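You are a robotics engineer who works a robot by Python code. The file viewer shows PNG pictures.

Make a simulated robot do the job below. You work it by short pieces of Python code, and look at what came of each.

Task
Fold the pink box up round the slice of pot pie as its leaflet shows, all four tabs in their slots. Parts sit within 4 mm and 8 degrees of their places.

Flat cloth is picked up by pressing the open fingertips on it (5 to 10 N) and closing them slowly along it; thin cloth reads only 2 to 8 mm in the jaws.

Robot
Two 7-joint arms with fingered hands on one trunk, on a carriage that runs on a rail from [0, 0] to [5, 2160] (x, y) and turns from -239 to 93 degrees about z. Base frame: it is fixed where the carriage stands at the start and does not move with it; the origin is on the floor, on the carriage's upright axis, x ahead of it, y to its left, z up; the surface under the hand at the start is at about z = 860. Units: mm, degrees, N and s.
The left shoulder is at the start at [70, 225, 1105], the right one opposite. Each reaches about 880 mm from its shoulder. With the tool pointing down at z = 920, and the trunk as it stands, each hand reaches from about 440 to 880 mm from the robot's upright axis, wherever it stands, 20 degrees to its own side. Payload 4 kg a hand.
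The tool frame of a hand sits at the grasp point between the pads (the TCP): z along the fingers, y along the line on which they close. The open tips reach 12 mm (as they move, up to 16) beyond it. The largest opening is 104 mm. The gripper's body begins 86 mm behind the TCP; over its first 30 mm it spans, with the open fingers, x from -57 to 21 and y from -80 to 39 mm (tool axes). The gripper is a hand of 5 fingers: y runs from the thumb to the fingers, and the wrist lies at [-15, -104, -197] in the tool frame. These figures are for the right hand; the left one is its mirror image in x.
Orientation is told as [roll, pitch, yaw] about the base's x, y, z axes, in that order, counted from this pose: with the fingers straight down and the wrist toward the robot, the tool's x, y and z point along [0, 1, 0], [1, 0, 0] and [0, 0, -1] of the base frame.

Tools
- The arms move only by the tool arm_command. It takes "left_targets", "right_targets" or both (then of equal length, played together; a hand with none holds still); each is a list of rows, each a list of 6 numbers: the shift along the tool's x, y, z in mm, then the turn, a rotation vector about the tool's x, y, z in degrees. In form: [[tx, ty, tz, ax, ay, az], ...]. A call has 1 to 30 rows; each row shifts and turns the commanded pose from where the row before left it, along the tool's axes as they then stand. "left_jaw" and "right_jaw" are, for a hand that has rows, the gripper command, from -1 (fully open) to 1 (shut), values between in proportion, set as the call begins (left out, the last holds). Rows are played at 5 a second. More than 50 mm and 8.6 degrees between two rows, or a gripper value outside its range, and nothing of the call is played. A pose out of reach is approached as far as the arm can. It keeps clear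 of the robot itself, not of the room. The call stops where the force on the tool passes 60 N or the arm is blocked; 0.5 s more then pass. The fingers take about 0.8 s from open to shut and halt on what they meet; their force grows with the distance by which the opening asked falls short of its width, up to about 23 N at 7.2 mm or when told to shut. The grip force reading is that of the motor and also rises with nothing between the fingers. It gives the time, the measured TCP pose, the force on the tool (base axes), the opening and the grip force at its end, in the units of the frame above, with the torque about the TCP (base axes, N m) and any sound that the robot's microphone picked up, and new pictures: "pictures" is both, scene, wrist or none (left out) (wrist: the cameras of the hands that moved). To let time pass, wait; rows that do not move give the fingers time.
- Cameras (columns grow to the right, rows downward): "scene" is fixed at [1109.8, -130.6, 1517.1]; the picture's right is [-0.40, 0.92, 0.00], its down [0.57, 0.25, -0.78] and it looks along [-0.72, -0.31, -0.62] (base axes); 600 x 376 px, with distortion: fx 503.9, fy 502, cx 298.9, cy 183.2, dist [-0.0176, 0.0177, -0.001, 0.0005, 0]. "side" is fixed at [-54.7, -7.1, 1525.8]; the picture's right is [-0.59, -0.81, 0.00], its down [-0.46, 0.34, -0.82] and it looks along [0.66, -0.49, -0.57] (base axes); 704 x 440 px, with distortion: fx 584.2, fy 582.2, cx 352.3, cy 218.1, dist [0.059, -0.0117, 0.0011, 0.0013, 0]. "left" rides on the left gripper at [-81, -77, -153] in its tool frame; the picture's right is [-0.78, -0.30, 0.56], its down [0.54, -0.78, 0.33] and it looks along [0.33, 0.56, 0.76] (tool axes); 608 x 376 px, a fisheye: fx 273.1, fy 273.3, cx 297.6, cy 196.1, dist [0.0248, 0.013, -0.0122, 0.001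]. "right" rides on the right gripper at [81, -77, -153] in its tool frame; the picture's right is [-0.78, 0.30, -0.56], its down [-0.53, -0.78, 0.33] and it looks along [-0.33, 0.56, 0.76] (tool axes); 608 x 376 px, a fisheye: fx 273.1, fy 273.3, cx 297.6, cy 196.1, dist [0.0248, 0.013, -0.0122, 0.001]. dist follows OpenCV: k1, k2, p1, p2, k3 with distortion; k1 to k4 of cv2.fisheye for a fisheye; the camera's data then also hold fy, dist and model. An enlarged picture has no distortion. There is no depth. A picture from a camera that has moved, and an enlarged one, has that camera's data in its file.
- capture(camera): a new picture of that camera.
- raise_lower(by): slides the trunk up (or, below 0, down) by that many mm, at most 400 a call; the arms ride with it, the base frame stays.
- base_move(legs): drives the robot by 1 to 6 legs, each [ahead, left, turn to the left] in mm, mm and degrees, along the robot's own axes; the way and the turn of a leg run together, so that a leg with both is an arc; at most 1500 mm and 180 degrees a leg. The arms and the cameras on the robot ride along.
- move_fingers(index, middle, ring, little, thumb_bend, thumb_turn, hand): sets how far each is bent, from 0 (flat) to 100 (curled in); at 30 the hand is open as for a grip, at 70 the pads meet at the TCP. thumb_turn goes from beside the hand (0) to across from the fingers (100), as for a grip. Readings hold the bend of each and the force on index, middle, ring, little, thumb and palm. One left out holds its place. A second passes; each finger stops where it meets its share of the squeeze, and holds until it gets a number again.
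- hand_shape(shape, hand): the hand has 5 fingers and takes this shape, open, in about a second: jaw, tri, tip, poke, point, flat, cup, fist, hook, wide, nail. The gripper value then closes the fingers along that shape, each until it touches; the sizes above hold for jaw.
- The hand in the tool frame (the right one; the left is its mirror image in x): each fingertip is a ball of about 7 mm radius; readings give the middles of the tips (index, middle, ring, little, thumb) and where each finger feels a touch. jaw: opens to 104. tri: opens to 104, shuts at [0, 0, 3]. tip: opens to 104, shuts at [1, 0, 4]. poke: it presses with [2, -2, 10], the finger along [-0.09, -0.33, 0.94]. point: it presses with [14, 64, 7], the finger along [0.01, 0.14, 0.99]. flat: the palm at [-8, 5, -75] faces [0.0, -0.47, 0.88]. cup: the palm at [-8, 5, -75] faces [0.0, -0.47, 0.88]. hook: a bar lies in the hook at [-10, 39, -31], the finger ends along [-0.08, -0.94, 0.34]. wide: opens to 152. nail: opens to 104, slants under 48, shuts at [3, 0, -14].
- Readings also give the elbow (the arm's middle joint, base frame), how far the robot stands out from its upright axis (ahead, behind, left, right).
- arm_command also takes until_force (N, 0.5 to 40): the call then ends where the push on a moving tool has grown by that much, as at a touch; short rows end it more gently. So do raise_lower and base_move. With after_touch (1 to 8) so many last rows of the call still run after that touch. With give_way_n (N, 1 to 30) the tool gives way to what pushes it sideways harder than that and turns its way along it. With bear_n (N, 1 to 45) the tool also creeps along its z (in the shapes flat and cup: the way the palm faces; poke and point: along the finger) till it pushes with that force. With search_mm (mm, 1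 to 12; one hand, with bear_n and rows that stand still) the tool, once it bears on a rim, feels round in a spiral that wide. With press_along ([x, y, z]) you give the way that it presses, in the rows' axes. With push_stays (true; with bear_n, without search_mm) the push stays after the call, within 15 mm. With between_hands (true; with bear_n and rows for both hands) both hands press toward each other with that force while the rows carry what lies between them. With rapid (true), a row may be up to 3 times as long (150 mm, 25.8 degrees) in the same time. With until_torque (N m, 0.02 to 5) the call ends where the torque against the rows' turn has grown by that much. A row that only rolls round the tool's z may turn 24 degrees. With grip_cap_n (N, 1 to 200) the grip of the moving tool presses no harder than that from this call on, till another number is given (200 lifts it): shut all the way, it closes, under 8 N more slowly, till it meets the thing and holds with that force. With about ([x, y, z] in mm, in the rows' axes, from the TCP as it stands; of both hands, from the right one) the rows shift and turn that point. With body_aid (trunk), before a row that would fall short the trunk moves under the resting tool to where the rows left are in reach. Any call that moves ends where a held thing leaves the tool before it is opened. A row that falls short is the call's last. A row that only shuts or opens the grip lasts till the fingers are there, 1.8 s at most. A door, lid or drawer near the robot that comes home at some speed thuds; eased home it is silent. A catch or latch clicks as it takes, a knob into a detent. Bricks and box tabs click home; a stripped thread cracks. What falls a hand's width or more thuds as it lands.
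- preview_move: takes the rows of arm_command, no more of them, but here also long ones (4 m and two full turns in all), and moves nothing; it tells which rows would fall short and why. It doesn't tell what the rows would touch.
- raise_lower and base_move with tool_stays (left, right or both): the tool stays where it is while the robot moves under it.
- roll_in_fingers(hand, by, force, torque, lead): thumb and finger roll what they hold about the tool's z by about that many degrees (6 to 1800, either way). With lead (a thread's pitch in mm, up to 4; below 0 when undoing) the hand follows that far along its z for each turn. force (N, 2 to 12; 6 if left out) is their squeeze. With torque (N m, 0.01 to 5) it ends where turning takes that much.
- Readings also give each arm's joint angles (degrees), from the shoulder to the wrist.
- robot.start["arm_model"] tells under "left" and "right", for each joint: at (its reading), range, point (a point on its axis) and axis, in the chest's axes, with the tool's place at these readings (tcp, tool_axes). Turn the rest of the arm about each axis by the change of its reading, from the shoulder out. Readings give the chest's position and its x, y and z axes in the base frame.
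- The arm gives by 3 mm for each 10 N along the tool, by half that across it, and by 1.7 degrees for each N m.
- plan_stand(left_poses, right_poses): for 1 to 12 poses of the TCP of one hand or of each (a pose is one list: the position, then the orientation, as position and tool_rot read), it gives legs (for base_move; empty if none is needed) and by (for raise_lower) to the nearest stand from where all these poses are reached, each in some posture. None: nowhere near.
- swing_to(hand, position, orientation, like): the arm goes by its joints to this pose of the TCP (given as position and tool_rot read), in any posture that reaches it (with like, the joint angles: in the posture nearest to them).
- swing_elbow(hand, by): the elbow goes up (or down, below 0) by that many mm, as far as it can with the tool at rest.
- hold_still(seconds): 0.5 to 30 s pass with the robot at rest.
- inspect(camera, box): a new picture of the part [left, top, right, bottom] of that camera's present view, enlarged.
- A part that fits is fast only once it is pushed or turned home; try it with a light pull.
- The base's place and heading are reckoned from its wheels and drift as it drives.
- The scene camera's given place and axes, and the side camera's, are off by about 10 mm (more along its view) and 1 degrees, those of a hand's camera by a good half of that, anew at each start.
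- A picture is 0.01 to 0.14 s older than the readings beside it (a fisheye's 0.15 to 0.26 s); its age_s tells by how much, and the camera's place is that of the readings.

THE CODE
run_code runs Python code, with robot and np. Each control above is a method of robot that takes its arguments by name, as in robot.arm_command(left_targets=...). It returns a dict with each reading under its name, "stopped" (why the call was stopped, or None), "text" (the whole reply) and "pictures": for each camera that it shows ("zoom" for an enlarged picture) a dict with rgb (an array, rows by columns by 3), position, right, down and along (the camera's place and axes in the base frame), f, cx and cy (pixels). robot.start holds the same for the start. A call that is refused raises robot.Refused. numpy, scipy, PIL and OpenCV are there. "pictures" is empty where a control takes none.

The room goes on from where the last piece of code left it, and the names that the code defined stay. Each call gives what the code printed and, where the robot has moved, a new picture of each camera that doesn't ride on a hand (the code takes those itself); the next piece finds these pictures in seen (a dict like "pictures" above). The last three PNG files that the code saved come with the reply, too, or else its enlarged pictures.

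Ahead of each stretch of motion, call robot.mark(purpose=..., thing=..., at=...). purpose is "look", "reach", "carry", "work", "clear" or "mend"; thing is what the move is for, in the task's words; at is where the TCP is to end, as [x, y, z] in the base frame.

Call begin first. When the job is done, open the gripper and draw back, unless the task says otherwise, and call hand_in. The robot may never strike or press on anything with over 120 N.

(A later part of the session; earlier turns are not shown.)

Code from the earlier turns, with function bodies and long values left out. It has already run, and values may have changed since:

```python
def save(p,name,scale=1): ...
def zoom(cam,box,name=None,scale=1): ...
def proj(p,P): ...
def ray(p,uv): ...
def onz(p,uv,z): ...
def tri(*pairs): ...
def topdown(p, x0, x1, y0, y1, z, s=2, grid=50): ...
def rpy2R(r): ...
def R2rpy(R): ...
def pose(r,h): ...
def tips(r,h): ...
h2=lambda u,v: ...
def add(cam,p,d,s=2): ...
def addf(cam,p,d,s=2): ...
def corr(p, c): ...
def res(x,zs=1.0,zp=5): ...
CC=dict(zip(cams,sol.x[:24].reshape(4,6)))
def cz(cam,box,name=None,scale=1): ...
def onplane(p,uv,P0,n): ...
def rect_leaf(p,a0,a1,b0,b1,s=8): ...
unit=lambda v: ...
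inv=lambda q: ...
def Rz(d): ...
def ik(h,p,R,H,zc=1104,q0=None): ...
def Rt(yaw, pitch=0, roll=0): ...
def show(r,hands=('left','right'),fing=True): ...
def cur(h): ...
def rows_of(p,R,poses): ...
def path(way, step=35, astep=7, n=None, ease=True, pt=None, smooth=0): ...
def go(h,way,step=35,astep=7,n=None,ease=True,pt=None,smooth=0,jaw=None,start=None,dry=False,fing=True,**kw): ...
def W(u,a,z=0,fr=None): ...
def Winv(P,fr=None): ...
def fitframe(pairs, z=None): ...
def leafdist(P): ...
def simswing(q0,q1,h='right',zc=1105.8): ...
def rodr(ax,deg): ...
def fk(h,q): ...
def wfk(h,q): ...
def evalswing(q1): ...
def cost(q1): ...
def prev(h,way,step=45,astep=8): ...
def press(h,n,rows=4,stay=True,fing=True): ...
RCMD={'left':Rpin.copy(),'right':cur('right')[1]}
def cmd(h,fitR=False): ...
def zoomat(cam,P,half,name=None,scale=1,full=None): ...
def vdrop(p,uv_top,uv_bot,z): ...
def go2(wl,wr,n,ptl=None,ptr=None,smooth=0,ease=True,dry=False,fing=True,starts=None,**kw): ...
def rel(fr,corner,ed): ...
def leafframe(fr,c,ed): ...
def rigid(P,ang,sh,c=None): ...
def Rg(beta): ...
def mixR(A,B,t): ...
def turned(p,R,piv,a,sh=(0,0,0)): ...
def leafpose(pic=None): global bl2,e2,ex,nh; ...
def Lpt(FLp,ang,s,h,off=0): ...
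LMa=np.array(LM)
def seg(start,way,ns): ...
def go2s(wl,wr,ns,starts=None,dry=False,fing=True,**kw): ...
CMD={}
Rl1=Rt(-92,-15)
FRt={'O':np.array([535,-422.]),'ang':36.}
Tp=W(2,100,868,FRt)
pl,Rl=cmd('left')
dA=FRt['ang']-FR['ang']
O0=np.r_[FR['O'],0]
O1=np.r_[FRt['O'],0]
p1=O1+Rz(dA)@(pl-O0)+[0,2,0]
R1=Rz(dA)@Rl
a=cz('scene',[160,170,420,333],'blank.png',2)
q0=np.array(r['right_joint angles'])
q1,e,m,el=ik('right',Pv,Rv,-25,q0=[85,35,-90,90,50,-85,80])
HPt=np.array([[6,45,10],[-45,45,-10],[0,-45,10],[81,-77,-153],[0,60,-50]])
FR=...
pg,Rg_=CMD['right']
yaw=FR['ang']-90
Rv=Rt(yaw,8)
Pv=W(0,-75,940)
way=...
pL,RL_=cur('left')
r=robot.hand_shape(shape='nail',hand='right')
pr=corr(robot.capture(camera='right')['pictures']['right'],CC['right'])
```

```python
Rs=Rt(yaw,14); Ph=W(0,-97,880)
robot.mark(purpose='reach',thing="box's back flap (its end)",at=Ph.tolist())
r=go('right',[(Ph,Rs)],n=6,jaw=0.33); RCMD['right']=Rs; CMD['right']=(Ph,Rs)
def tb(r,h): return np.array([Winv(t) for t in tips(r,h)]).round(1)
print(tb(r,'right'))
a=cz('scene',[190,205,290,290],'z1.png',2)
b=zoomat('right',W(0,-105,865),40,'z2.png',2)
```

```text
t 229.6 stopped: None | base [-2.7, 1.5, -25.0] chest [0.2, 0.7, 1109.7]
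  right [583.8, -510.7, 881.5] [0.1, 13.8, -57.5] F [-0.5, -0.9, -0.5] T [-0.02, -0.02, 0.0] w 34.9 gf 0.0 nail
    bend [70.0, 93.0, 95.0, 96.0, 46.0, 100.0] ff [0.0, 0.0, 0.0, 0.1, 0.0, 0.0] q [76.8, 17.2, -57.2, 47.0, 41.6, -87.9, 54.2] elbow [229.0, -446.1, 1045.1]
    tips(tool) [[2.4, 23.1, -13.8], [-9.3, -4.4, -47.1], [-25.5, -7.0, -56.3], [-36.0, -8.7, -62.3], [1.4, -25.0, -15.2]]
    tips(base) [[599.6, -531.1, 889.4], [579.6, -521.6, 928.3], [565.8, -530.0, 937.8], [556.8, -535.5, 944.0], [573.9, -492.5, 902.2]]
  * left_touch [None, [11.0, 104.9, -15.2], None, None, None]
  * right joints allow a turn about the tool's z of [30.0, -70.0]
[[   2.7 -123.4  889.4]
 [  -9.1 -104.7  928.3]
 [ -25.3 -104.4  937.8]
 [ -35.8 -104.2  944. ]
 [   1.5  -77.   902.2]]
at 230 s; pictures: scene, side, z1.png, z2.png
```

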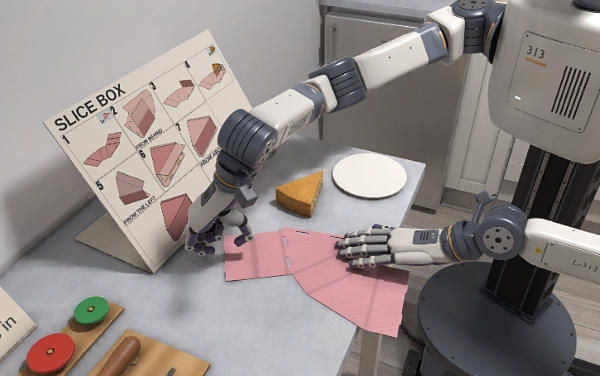

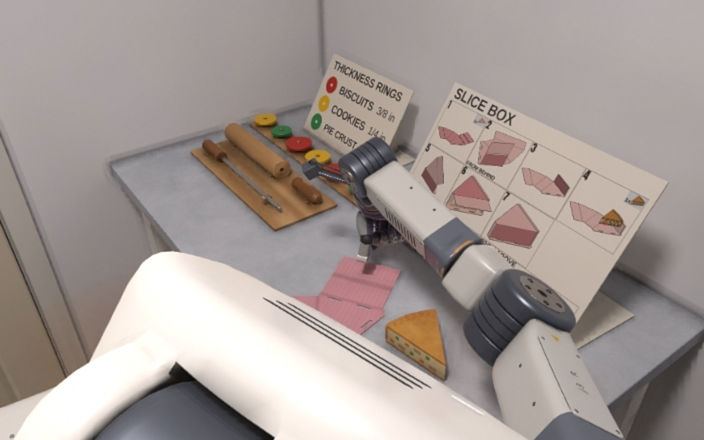

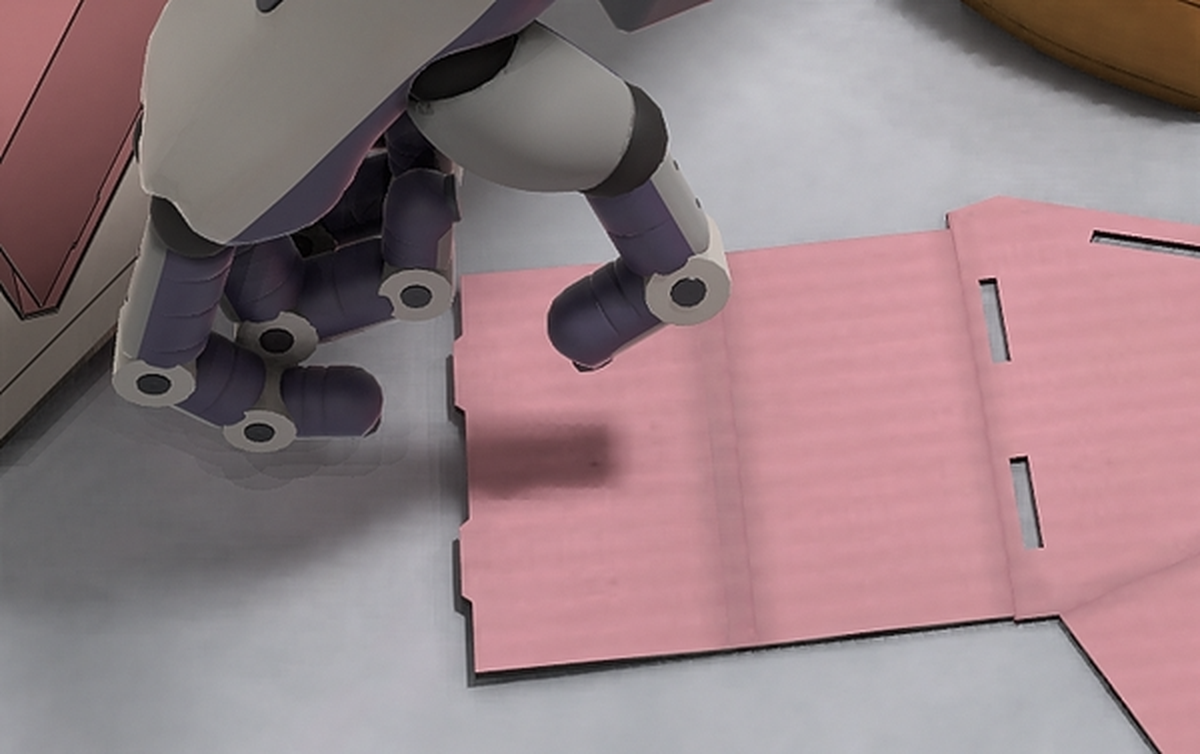

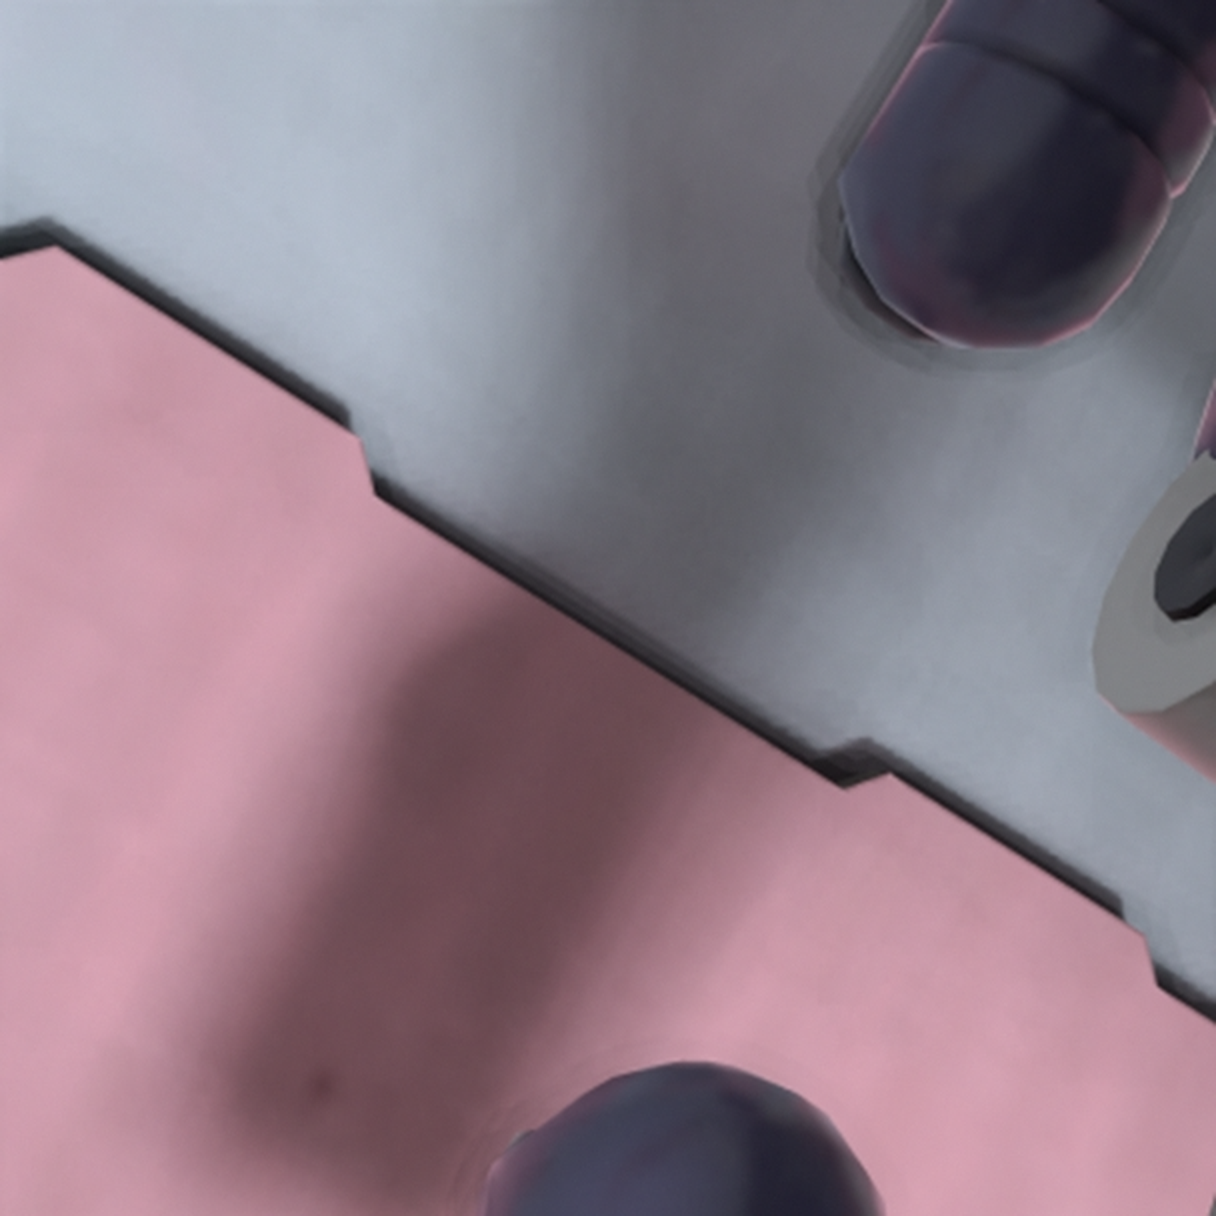

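```python
def onu(p,uv,u,fr=None):
    fr=fr or FR; o,d=ray(p,uv); ud=Rz(fr['ang'])@[1,0,0]; t=(u-(o-np.r_[fr['O'],0])@ud)/(d@ud); return Winv(o+t*d,fr)
for nme,uv,u in (('DIP',(260,432),11),('PIP',(152,383),11),('tip',(348,402),2.7),('nail',(378,428),2.7),('thIP',(686,292),10),('thtip',(586,325),1.5),('thnail',(588,370),1.5),('end top',(475,671),55),('end bottom',(475,675),55),('shadow',(470,686),55),('spine',(762,648),55),('hinge',(1014,617),55)):
    print(nme,onu(a,h2(*uv),u).round(1))
print(Winv(onz(b,h2(375,493),864)),Winv(onz(b,h2(845,787),864)))
```

```text
DIP [  11.  -140.4  891.8]
PIP [  11.  -158.7  908.1]
tip [   2.7 -123.8  888.9]
nail [   2.7 -118.9  880.8]
thIP [ 10.  -56.3 915.2]
thtip [  1.5 -76.2 901.2]
thnail [  1.5 -76.9 888.9]
end top [  55.  -103.2  865.9]
end bottom [  55.  -103.3  864.7]
shadow [  55.  -104.6  861.8]
spine [ 55.  -48.8 862.5]
hinge [ 55.   -0.  862.6]
[  12.91 -103.26  864.  ] [ -16.69 -103.29  864.  ]
at 230 s; pictures: none, as the robot has not moved
```

```python
NI=np.array([2.4,23.1,-13.8]); NT=np.array([1.4,-25,-15.2])
av=Rz(FR['ang'])@[0,1,0]; uv_=Rz(FR['ang'])@[1,0,0]
Rs=Rt(yaw,10)
def at(pt,u,aa,z,R): return (W(u,aa,z)-R@pt,R)
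robot.mark(purpose='work',thing="box's back flap (get the nail under its end)",at=at(NI,0,-98,868,Rs)[0].tolist())
r=go2s(None,[at(NI,0,-119,874,Rs),at(NI,0,-118,864,Rs)],[2,4],until_force=1.5)
print(tb(r,'right'))
```

```text
t 231.8 stopped: stopped in row 6 (right hand): the force on the tool changed by as much as was asked; the commanded pose now lies on the row's line, as far along as the tool got | base [-2.7, 1.5, -25.0] chest [0.3, 0.7, 1109.6]
  right [578.3, -506.4, 858.8] [-0.2, 10.1, -57.9] F [0.0, 0.2, 0.3] T [0.01, -0.04, 0.03] w 34.9 gf 0.0 nail
    bend [68.0, 93.0, 95.0, 96.0, 49.0, 100.0] ff [0.7, 0.1, 0.0, 0.0, 0.0, 0.0] q [72.9, 19.6, -58.3, 54.1, 38.1, -86.6, 59.0] elbow [214.3, -451.8, 1024.6]
    tips(tool) [[2.4, 24.8, -14.4], [-8.4, -4.3, -47.7], [-25.3, -7.7, -55.5], [-36.0, -8.7, -62.3], [2.3, -25.1, -15.1]]
    tips(base) [[594.7, -527.9, 868.6], [573.5, -514.3, 906.5], [558.2, -521.6, 914.9], [549.3, -527.4, 921.8], [568.6, -486.5, 878.1]]
  * left_touch [None, [9.6, 100.6, -11.3], None, None, None]
  * right_touch [[5.1, 29.5, -6.5], None, None, None, None]
  * right joints allow a turn about the tool's z of [30.0, -80.0]
  * stopped in row 6 (right hand) the force on the tool changed by as much as was asked; the commanded pose now lies on the row's line, as far along as the tool got
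[[   0.3 -118.1  868.6]
 [ -10.4  -95.2  906.5]
 [ -27.2  -93.2  914.9]
 [ -37.9  -93.4  921.8]
 [   0.3  -69.1  878.1]]
at 232 s; pictures: scene, side
```

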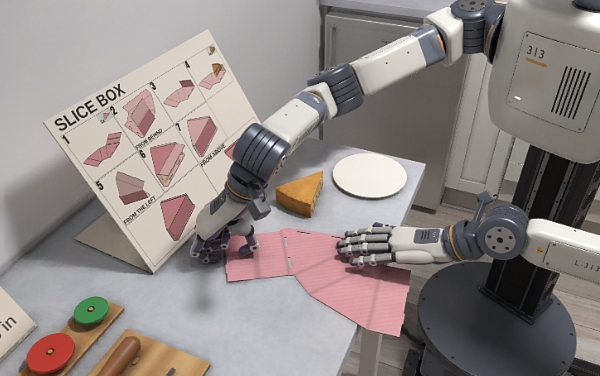

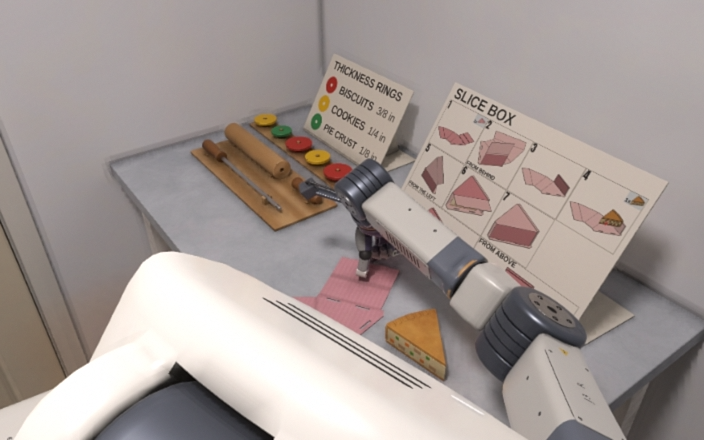

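```python
show(r,('left',))
a=cz('scene',[160,170,420,333],'blank.png',2)
a1=cz('scene',[190,205,290,290],'z1.png',2)
```

```text
t 231.8 stopped: stopped in row 6 (right hand): the force on the tool changed by as much as was asked; the commanded pose now lies on the row's line, as far along as the tool got | base [-2.7, 1.5, -25.0] chest [0.3, 0.7, 1109.6]
  left [459.3, -246.5, 819.5] [0.4, -18.0, -84.2] F [0.7, -2.9, 5.9] T [-0.45, -0.11, 0.0] w 96.0 gf 0.0 flat
    bend [0.0, 3.0, 0.0, 0.0, 32.0, 0.0] ff [0.0, 6.1, 0.0, 0.1, 0.1, 0.0] q [64.0, 36.1, -81.7, 108.1, 51.8, -36.0, 19.4] elbow [469.4, 232.4, 985.4]
    tips(tool) [[-11.9, 95.7, -24.9], [10.2, 102.2, -16.2], [33.0, 98.5, -24.1], [54.9, 76.7, -36.6], [-40.7, 56.5, -47.0]]
    tips(base) [[455.7, -330.6, 872.7], [478.6, -337.2, 866.6], [500.7, -328.9, 873.1], [519.9, -302.2, 878.4], [422.5, -289.7, 881.4]]
  * left_touch [None, [9.6, 100.6, -11.3], None, None, None]
  * right_touch [[5.1, 29.5, -6.5], None, None, None, None]
  * right joints allow a turn about the tool's z of [30.0, -80.0]
  * stopped in row 6 (right hand) the force on the tool changed by as much as was asked; the commanded pose now lies on the row's line, as far along as the tool got
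at 232 s; pictures: blank.png, z1.png
```

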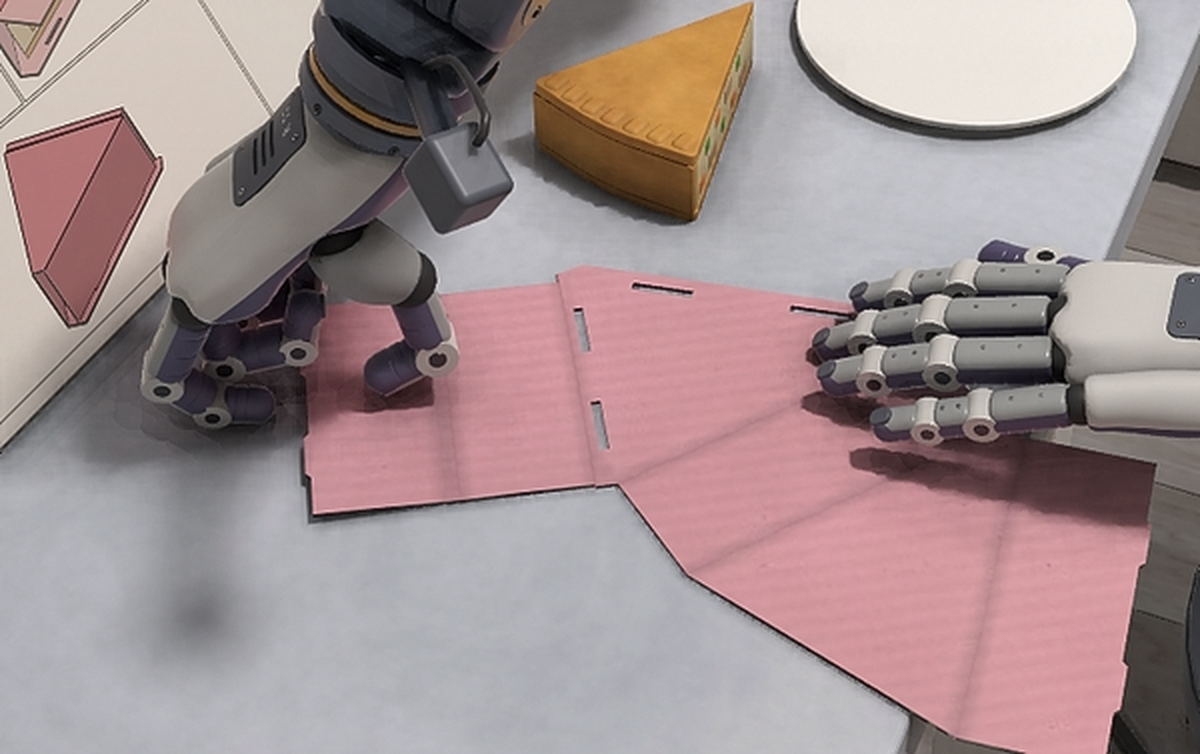

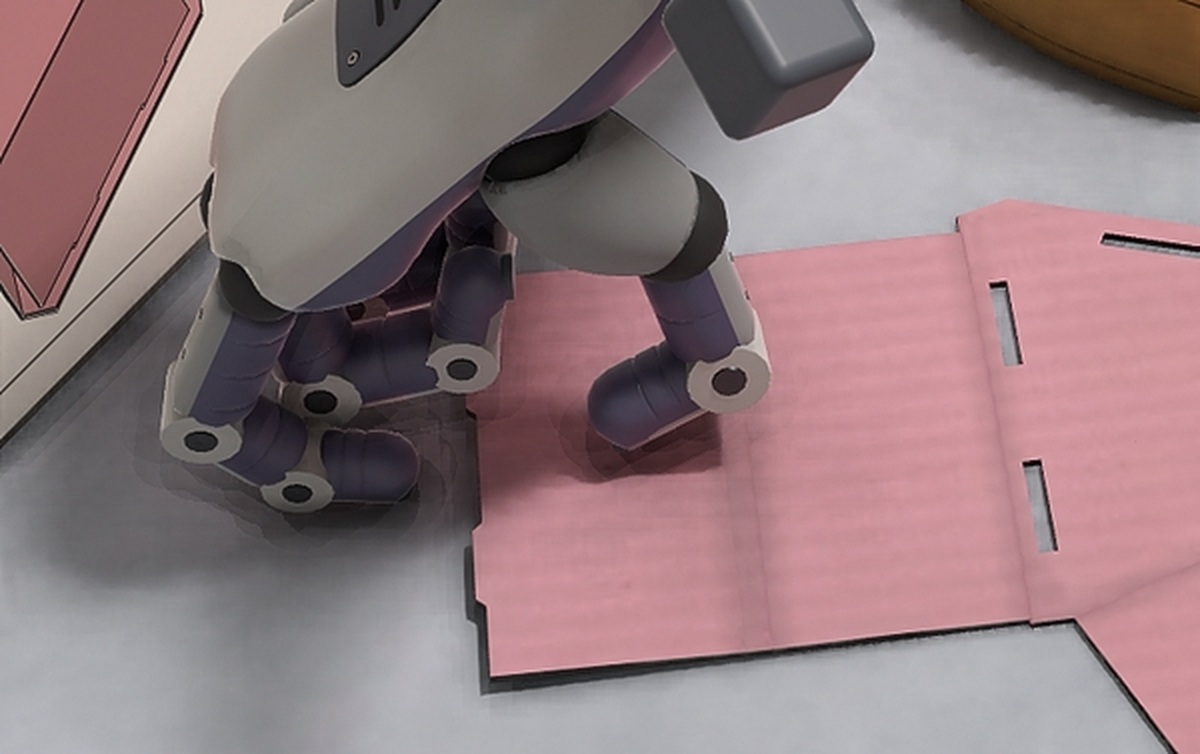

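```python
r=press('left',13,rows=5)
a=cz('scene',[160,170,420,333],'blank.png',2)
```

```text
t 233.4 stopped: None | base [-2.7, 1.5, -25.0] chest [-0.9, 0.7, 1109.2]
  left [460.2, -246.0, 812.8] [0.5, -18.7, -84.3] F [-0.5, 0.8, 6.9] T [-0.78, -0.15, 0.02] w 96.0 gf 0.2 flat
    bend [0.0, 0.0, 0.0, 0.0, 32.0, 0.0] ff [0.5, 7.1, 0.2, 0.0, 0.1, 0.0] q [62.8, 36.3, -81.8, 107.8, 50.7, -34.7, 19.2] elbow [465.0, 235.9, 982.6]
    tips(tool) [[-12.0, 97.0, -24.9], [9.3, 105.9, -19.3], [32.8, 97.6, -24.2], [54.9, 76.7, -36.6], [-40.7, 56.5, -47.0]]
    tips(base) [[456.4, -330.7, 867.4], [478.6, -338.7, 865.1], [501.0, -326.9, 867.3], [520.5, -301.0, 872.5], [423.1, -288.5, 875.1]]
  * left_mean force [-0.2, 0.93, 7.38]
  * left_still pressing with 13
  * left_touch [[-11.8, 94.9, -19.2], [10.1, 104.4, -16.5], None, None, None]
  * right_mean force [0.29, 0.14, 0.92]
  * right_touch [[4.2, 29.0, -6.4], None, None, None, None]
  * left joints allow a turn about the tool's z of [10.0, -100.0]
at 233 s; pictures: scene, side, blank.png
```

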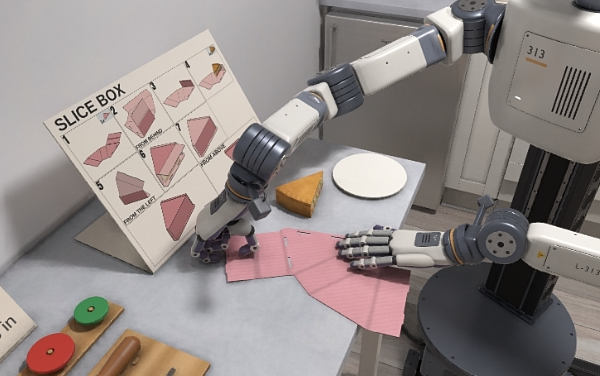

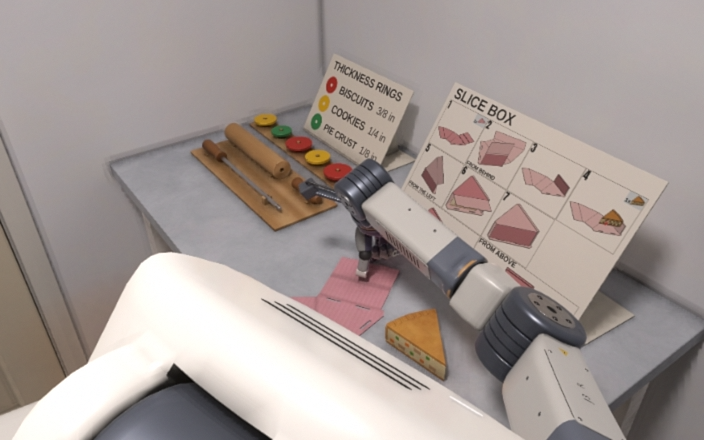

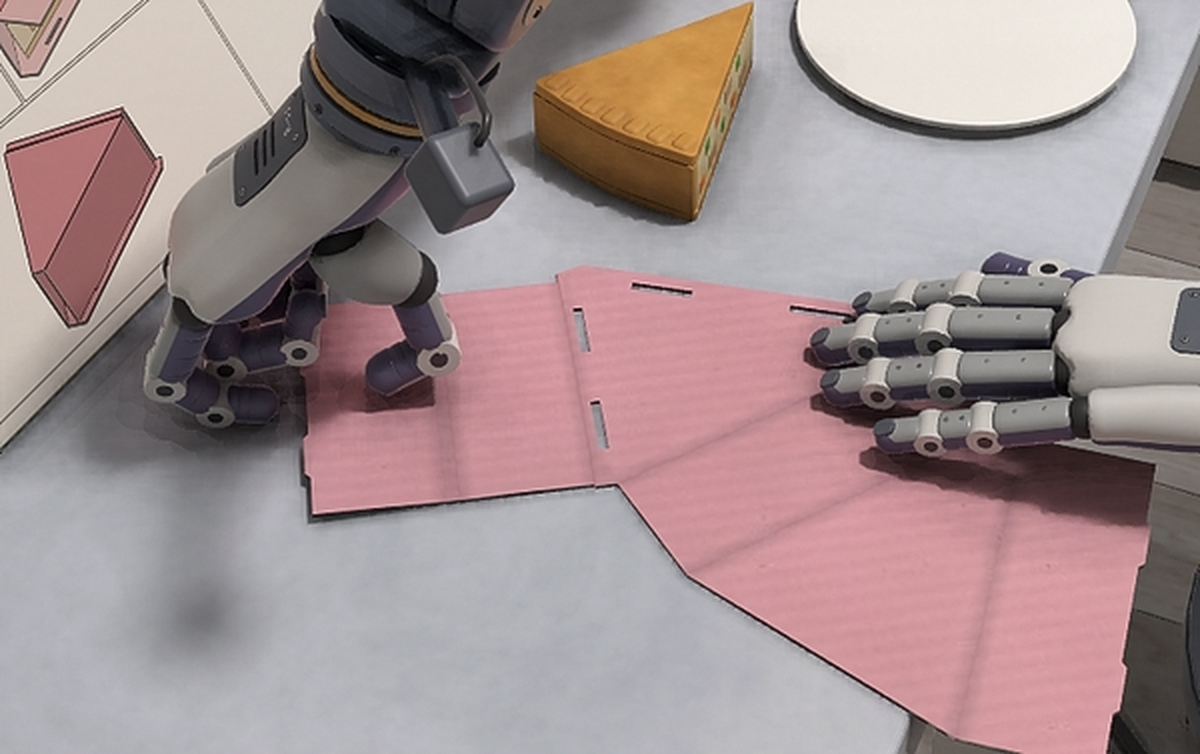

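```python
FR=fitframe({'B1':onz(a,h2(596,487),863),'B2':onz(a,h2(617,485),863),'B4':onz(a,h2(582,266),863),'S1':onz(a,h2(599,425),863),'S2':onz(a,h2(581,330),863),'S3':onz(a,h2(662,290),863),'W1':onz(a,h2(688,575),862),'F2':onz(a,h2(1155,464),862),'A1':onz(a,h2(313,513),865)})
av=Rz(FR['ang'])@[0,1,0]; uv_=Rz(FR['ang'])@[1,0,0]; yaw=FR['ang']-90
p0,_=cur('right'); R0=Rs
r=go2s(None,[(p0+av*22,R0)],[6],starts=(None,(p0,R0)),until_force=5)
print(tb(r,'right'))
a1=cz('scene',[190,205,290,290],'z1.png',2)
```

```text
frame [ 531.38 -425.31] 32.78 res [0.7 0.9 1.2 0.2 0.4 0.1 0.8 0.9 1.6]
t 235.3 stopped: stopped in row 6 (right hand): the force on the tool changed by as much as was asked; the commanded pose now lies on the row's line, as far along as the tool got | base [-2.7, 1.5, -25.0] chest [-0.9, 0.7, 1109.2]
  right [570.9, -494.6, 860.1] [-0.3, 10.0, -58.0] F [2.3, -4.2, 0.0] T [0.01, 0.0, 0.01] w 37.1 gf 0.0 nail
    bend [65.0, 93.0, 95.0, 96.0, 45.0, 100.0] ff [6.1, 0.0, 0.1, 0.0, 0.0, 0.0] q [71.5, 20.8, -58.0, 59.1, 37.7, -89.0, 61.5] elbow [207.4, -459.6, 1017.0]
    tips(tool) [[2.2, 27.2, -12.9], [-8.4, -4.3, -47.7], [-25.3, -7.7, -55.5], [-36.0, -8.7, -62.3], [2.3, -25.1, -15.1]]
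    tips(base) [[588.2, -518.0, 868.1], [566.1, -502.4, 907.9], [550.8, -509.6, 916.2], [541.9, -515.4, 923.1], [561.2, -474.6, 879.3]]
  * left_still pressing with 13
  * left_touch [[-11.5, 95.1, -19.2], [10.6, 106.3, -16.0], [33.4, 96.9, -18.7], None, None]
  * right_touch [[-1.6, 22.9, -8.1], None, None, None, None]
  * right joints allow a turn about the tool's z of [40.0, -90.0]
  * stopped in row 6 (right hand) the force on the tool changed by as much as was asked; the commanded pose now lies on the row's line, as far along as the tool got
[[  -2.4 -108.7  868.1]
 [ -12.5  -83.6  907.9]
 [ -29.3  -81.4  916.2]
 [ -40.   -81.5  923.1]
 [  -1.6  -57.6  879.3]]
at 235 s; pictures: scene, side, z1.png
```

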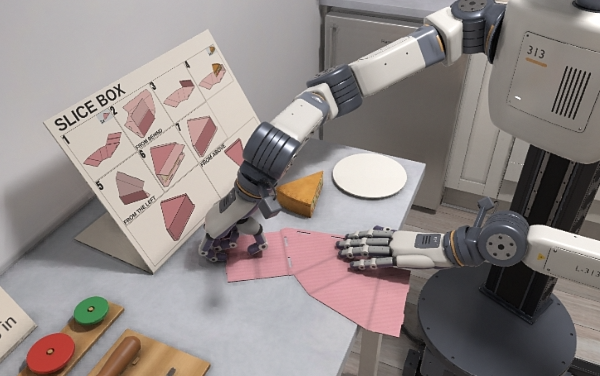

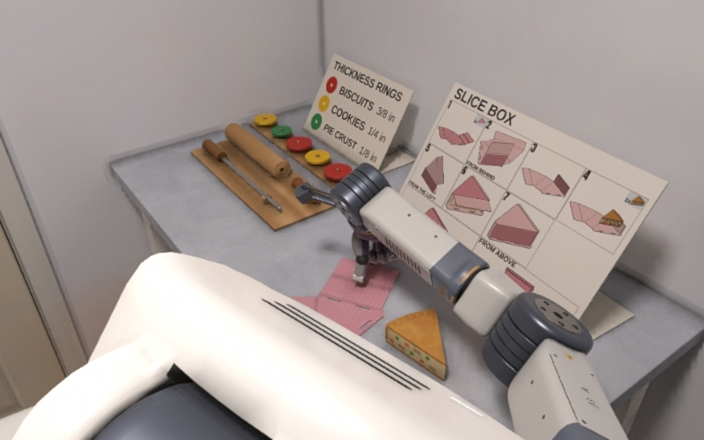

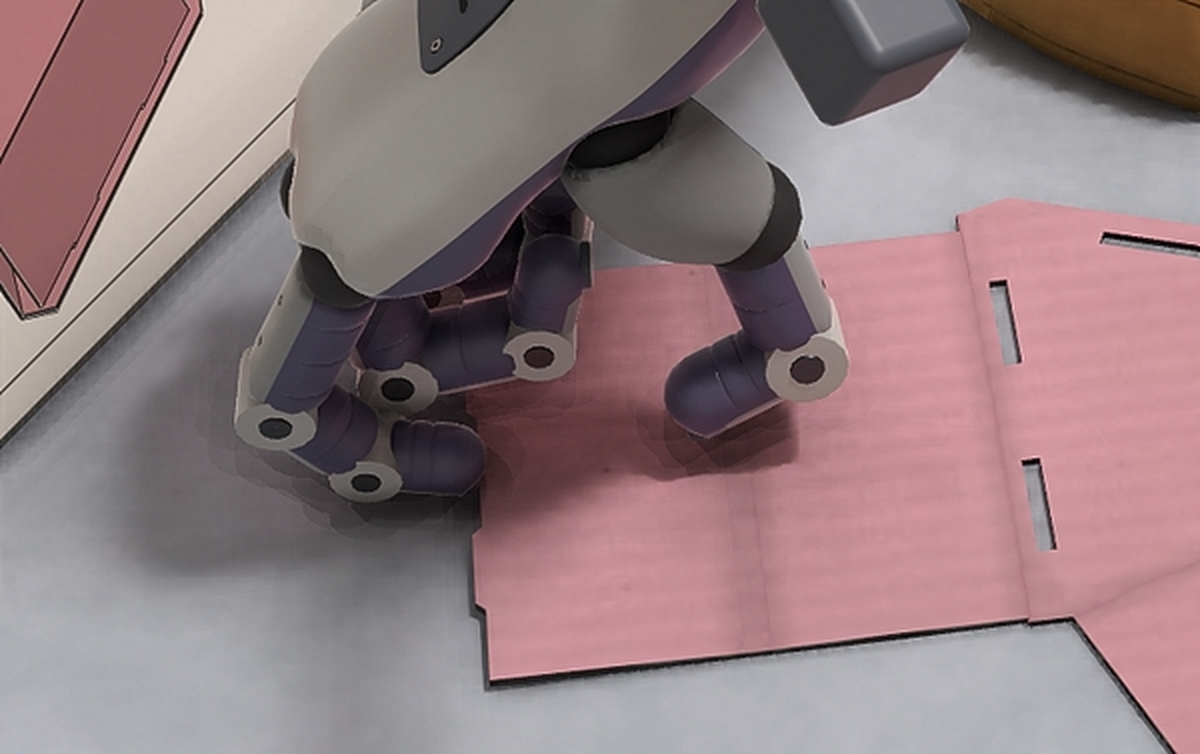

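```python
pc,Rc=cmd('right')
c=Winv(pc+Rs@NI); print('cmd tip',c)
sp=np.array([-53,862.5]); v=c[1:]-sp; r0=np.linalg.norm(v); th0=np.degrees(np.arctan2(v[1],-v[0])); print(r0,th0)
def arc(th,rad,R,u=-1,pt=NI,sp=sp): return at(pt,u,sp[0]-rad*np.cos(np.radians(th)),sp[1]+rad*np.sin(np.radians(th)),R)
way=[arc(th0+d,r0-e,Rs) for d,e in ((5,0),(11,0.3),(18,0.8),(25,1.5),(32,2.5))]
robot.mark(purpose='work',thing="box's back flap (lift its end)",at=way[-1][0].tolist())
r=go2s(None,way,[1]*5,starts=(None,(pc,Rs)))
print(tb(r,'right'))
a1=cz('scene',[190,195,290,280],'z1.png',2)
```

```text
cmd right [ 570.2 -494.1  857.4] [  0.   10.  -57.7] fit [ -0.   10.4 -57.1] minus measured [-0.7  0.5 -2.7]
cmd tip [  -2.41 -103.98  867.02]
51.17945020811199 5.067947320403776
t 236.9 stopped: None | base [-2.7, 1.5, -25.0] chest [-1.4, 0.3, 1109.2]
  right [565.7, -488.2, 885.4] [-0.1, 9.5, -58.2] F [4.2, -8.9, 4.9] T [-0.05, -0.04, -0.05] w 36.1 gf 0.0 nail
    bend [68.0, 93.0, 95.0, 96.0, 47.0, 100.0] ff [10.7, 0.1, 0.1, 0.1, 0.1, 0.0] q [72.9, 21.3, -57.2, 62.3, 37.9, -92.8, 62.3] elbow [205.6, -461.7, 1025.7]
    tips(tool) [[1.4, 24.8, -14.7], [-8.4, -4.3, -47.7], [-25.3, -7.7, -55.5], [-36.0, -8.7, -62.3], [2.3, -25.1, -15.1]]
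    tips(base) [[581.1, -510.3, 895.8], [560.5, -495.7, 933.2], [545.1, -502.8, 941.5], [536.1, -508.6, 948.3], [555.9, -468.1, 904.4]]
  * left_still pressing with 13
  * left_touch [[-11.8, 92.8, -19.0], [10.5, 104.4, -14.7], [32.4, 95.8, -18.3], None, None]
  * right_touch [[-1.3, 19.8, -8.6], None, None, None, None]
  * right joints allow a turn about the tool's z of [50.0, -100.0]
[[ -4.2 -98.4 895.8]
 [-13.6 -75.  933.2]
 [-30.4 -72.6 941.5]
 [-41.1 -72.6 948.3]
 [ -2.5 -49.2 904.4]]
at 237 s; pictures: scene, side, z1.png
```

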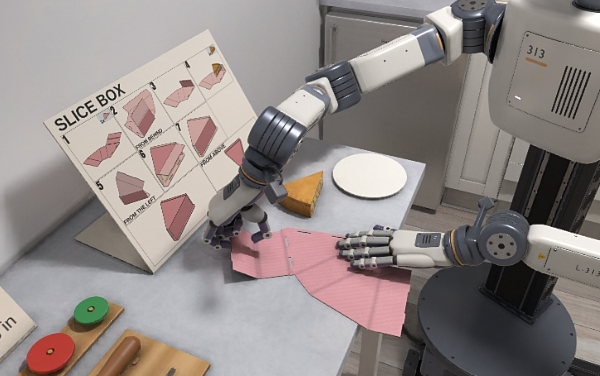

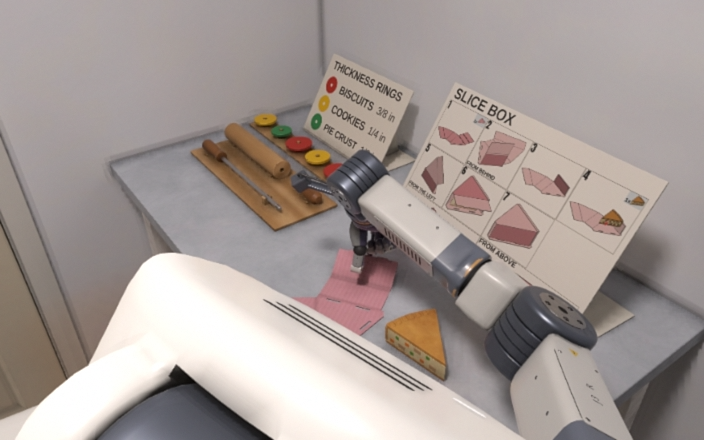

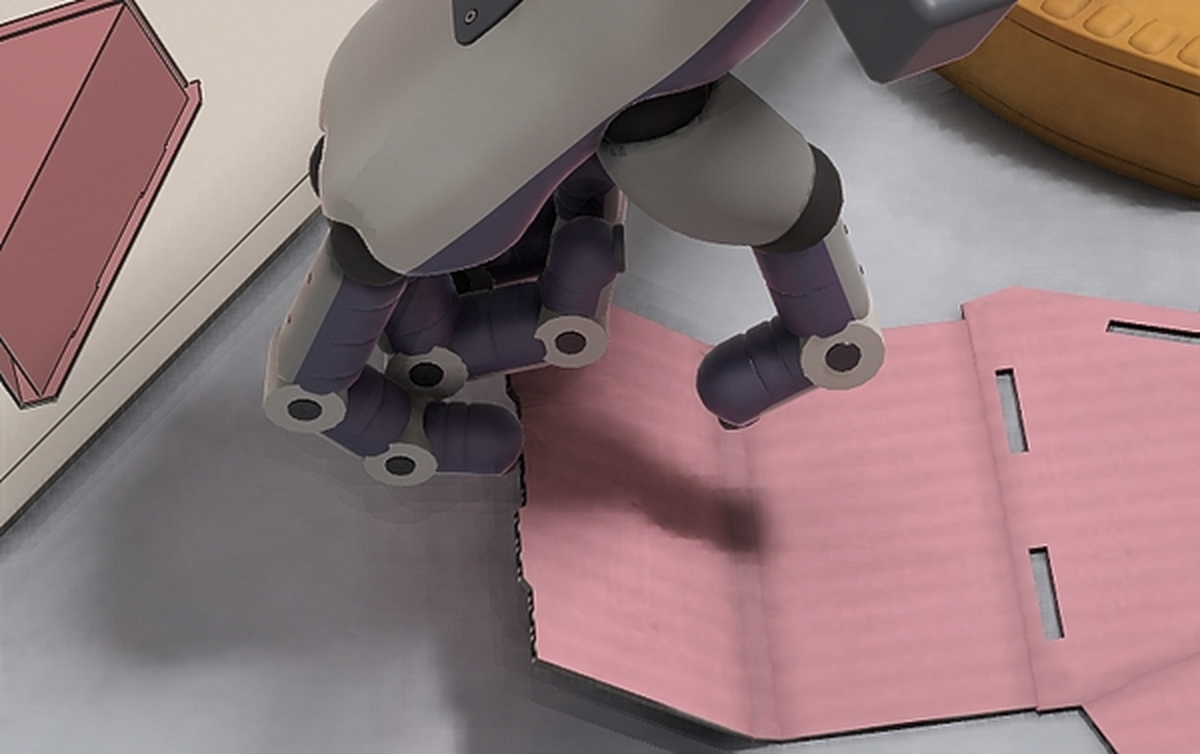

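```python
way=[arc(45,51.5,Rs),arc(53,52.5,Rs),arc(60,53,Rs),arc(58,60,Rs),arc(48,65,Rs),arc(32,65,Rs),arc(16,64,Rs),arc(9,63,Rs)]
robot.mark(purpose='work',thing="box's back flap (crease it, get behind it)",at=way[-1][0].tolist())
r=go2s(None,way,[1]*8,starts=(None,CMD['right']))
print(tb(r,'right'))
a1=cz('scene',[190,195,290,280],'z1.png',2)
```

```text
t 239.1 stopped: None | base [-2.7, 1.5, -25.0] chest [-1.9, 1.1, 1109.1]
  right [575.9, -502.2, 864.3] [-0.3, 10.1, -57.9] F [-0.3, 0.5, 0.3] T [0.02, 0.0, 0.01] w 34.4 gf 0.0 nail
    bend [68.0, 93.0, 95.0, 96.0, 49.0, 100.0] ff [0.0, 0.0, 0.0, 0.0, 0.0, 0.0] q [72.5, 19.4, -56.8, 55.5, 37.1, -88.3, 59.1] elbow [213.7, -453.7, 1020.1]
    tips(tool) [[1.6, 23.4, -13.9], [-8.4, -4.3, -47.7], [-25.3, -7.7, -55.5], [-36.0, -8.7, -62.3], [2.3, -25.1, -15.1]]
    tips(base) [[590.9, -522.9, 873.9], [571.2, -510.0, 912.1], [555.9, -517.3, 920.4], [547.0, -523.2, 927.3], [566.2, -482.2, 883.6]]
  * left_still pressing with 13
  * left_touch [[-11.6, 94.7, -19.1], [10.7, 103.8, -15.0], [32.3, 95.0, -18.3], None, None]
  * right joints allow a turn about the tool's z of [40.0, -90.0]
[[  -2.8 -114.2  873.9]
 [ -12.4  -92.8  912.1]
 [ -29.2  -90.6  920.4]
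 [ -39.9  -90.7  927.3]
 [  -1.6  -66.7  883.6]]
at 239 s; pictures: scene, side, z1.png
```

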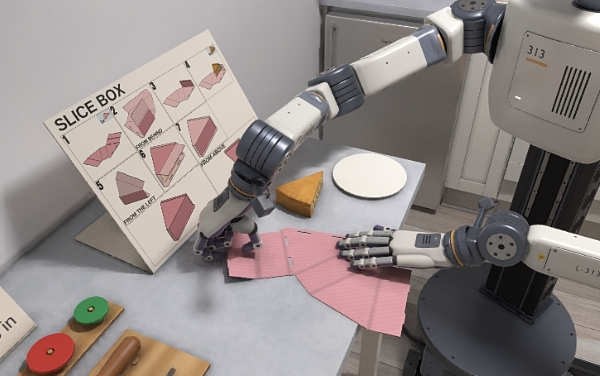

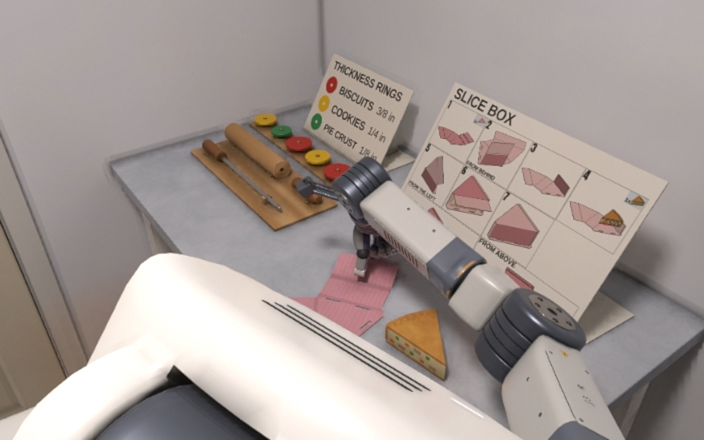

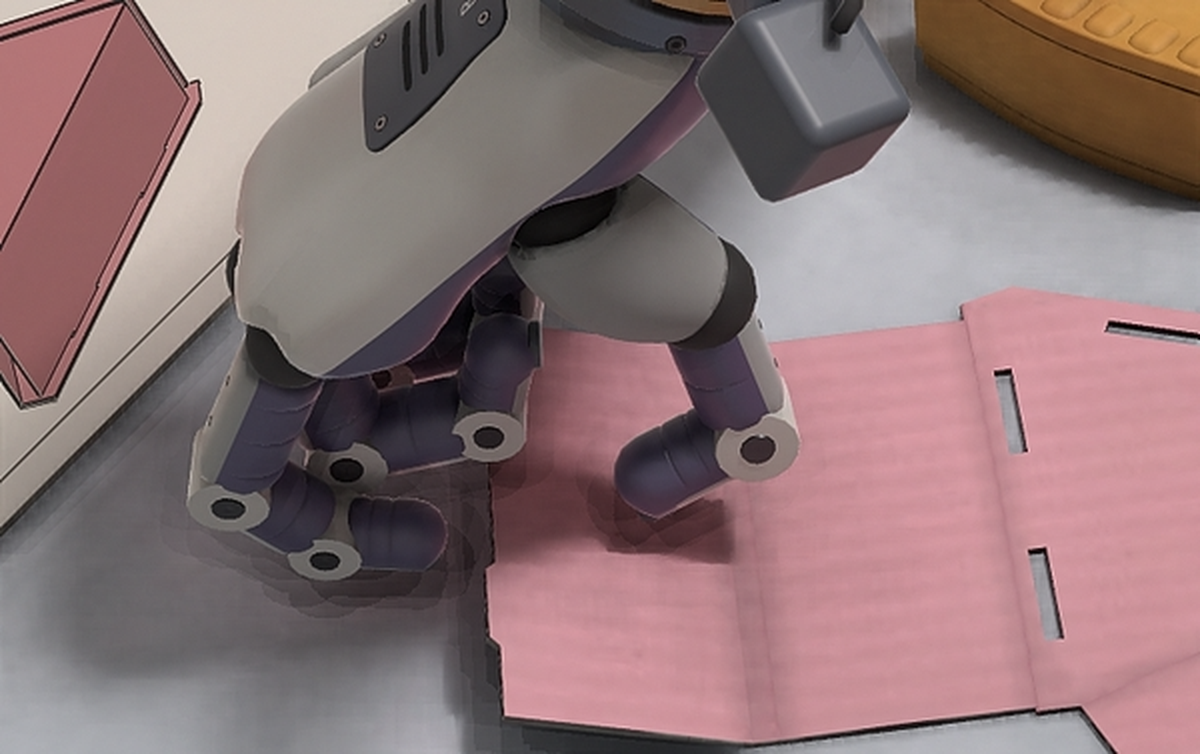

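```python
print(onu(a1,h2(1037,709),55.3),Winv(onz(a1,h2(1037,709),863)),Winv(onz(a1,h2(1047,592),863)),Winv(onz(a1,h2(1011,410),863)))
FR=fitframe({'B1':onz(a1,h2(1037,709),863),'B2':onz(a1,h2(1080,706),863),'B4':onz(a1,h2(1015,288),863),'S1':onz(a1,h2(1047,592),863),'S2':onz(a1,h2(1011,410),863)})
for nme,uv in (('end',(504,715)),('spine2',(750,741)),('spine1',(776,739)),('hinge',(1037,709))): print(nme,onu(a1,h2(*uv),55).round(1))
```

```text
[ 55.3    1.27 863.  ] [ 55.3    1.27 863.  ] [ 25.51   7.54 863.  ] [-26.11   7.51 863.  ]
frame [ 530.44 -423.94] 32.31 res [0.3 0.1 0.9 0.5 0.3]
end [  55.  -100.6  879.1]
spine2 [ 55.  -55.3 863.5]
spine1 [ 55.  -50.3 863.2]
hinge [ 55.    0.1 862.6]
at 239 s; pictures: none, as the robot has not moved
```

```python
av=Rz(FR['ang'])@[0,1,0]; uv_=Rz(FR['ang'])@[1,0,0]; yaw=FR['ang']-90
p0,R0=cur('right'); t_=tb(r,'right'); print(t_)
for nme,uv,u in (('iDIP',(324,561),t_[0,0]+8),('iPIP',(227,509),t_[0,0]+8),('itip',(413,532),t_[0,0]),('mPIP',(346,469),t_[1,0]+8),('mDIP',(488,437),t_[1,0]+8),('thIP',(758,450),t_[4,0]+9)):
    q=onu(a1,h2(*uv),u); print(nme,q.round(1),'tool',(R0.T@(W(*q)-p0)).round(1))
b=zoomat('right',W(0,-100,880),45,'z2.png',2)
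```

```text
[[  -1.8 -115.9  873.9]
 [ -11.6  -94.6  912.1]
 [ -28.4  -92.5  920.4]
 [ -39.1  -92.7  927.3]
 [  -1.   -68.4  883.6]]
iDIP [   6.2 -134.1  875.5] tool [  9.7  41.  -18.7]
iPIP [   6.2 -150.6  892.8] tool [  9.6  54.2 -38.6]
itip [  -1.8 -116.9  872.5] tool [  1.6  24.6 -12.7]
mPIP [  -3.6 -128.   890.2] tool [ -0.2  32.4 -32. ]
mDIP [ -3.6 -99.8 894.4] tool [ -0.3   4.  -31.3]
thIP [  8.  -47.8 893.9] tool [ 11.1 -47.2 -21.7]
at 239 s; pictures: z2.png
```

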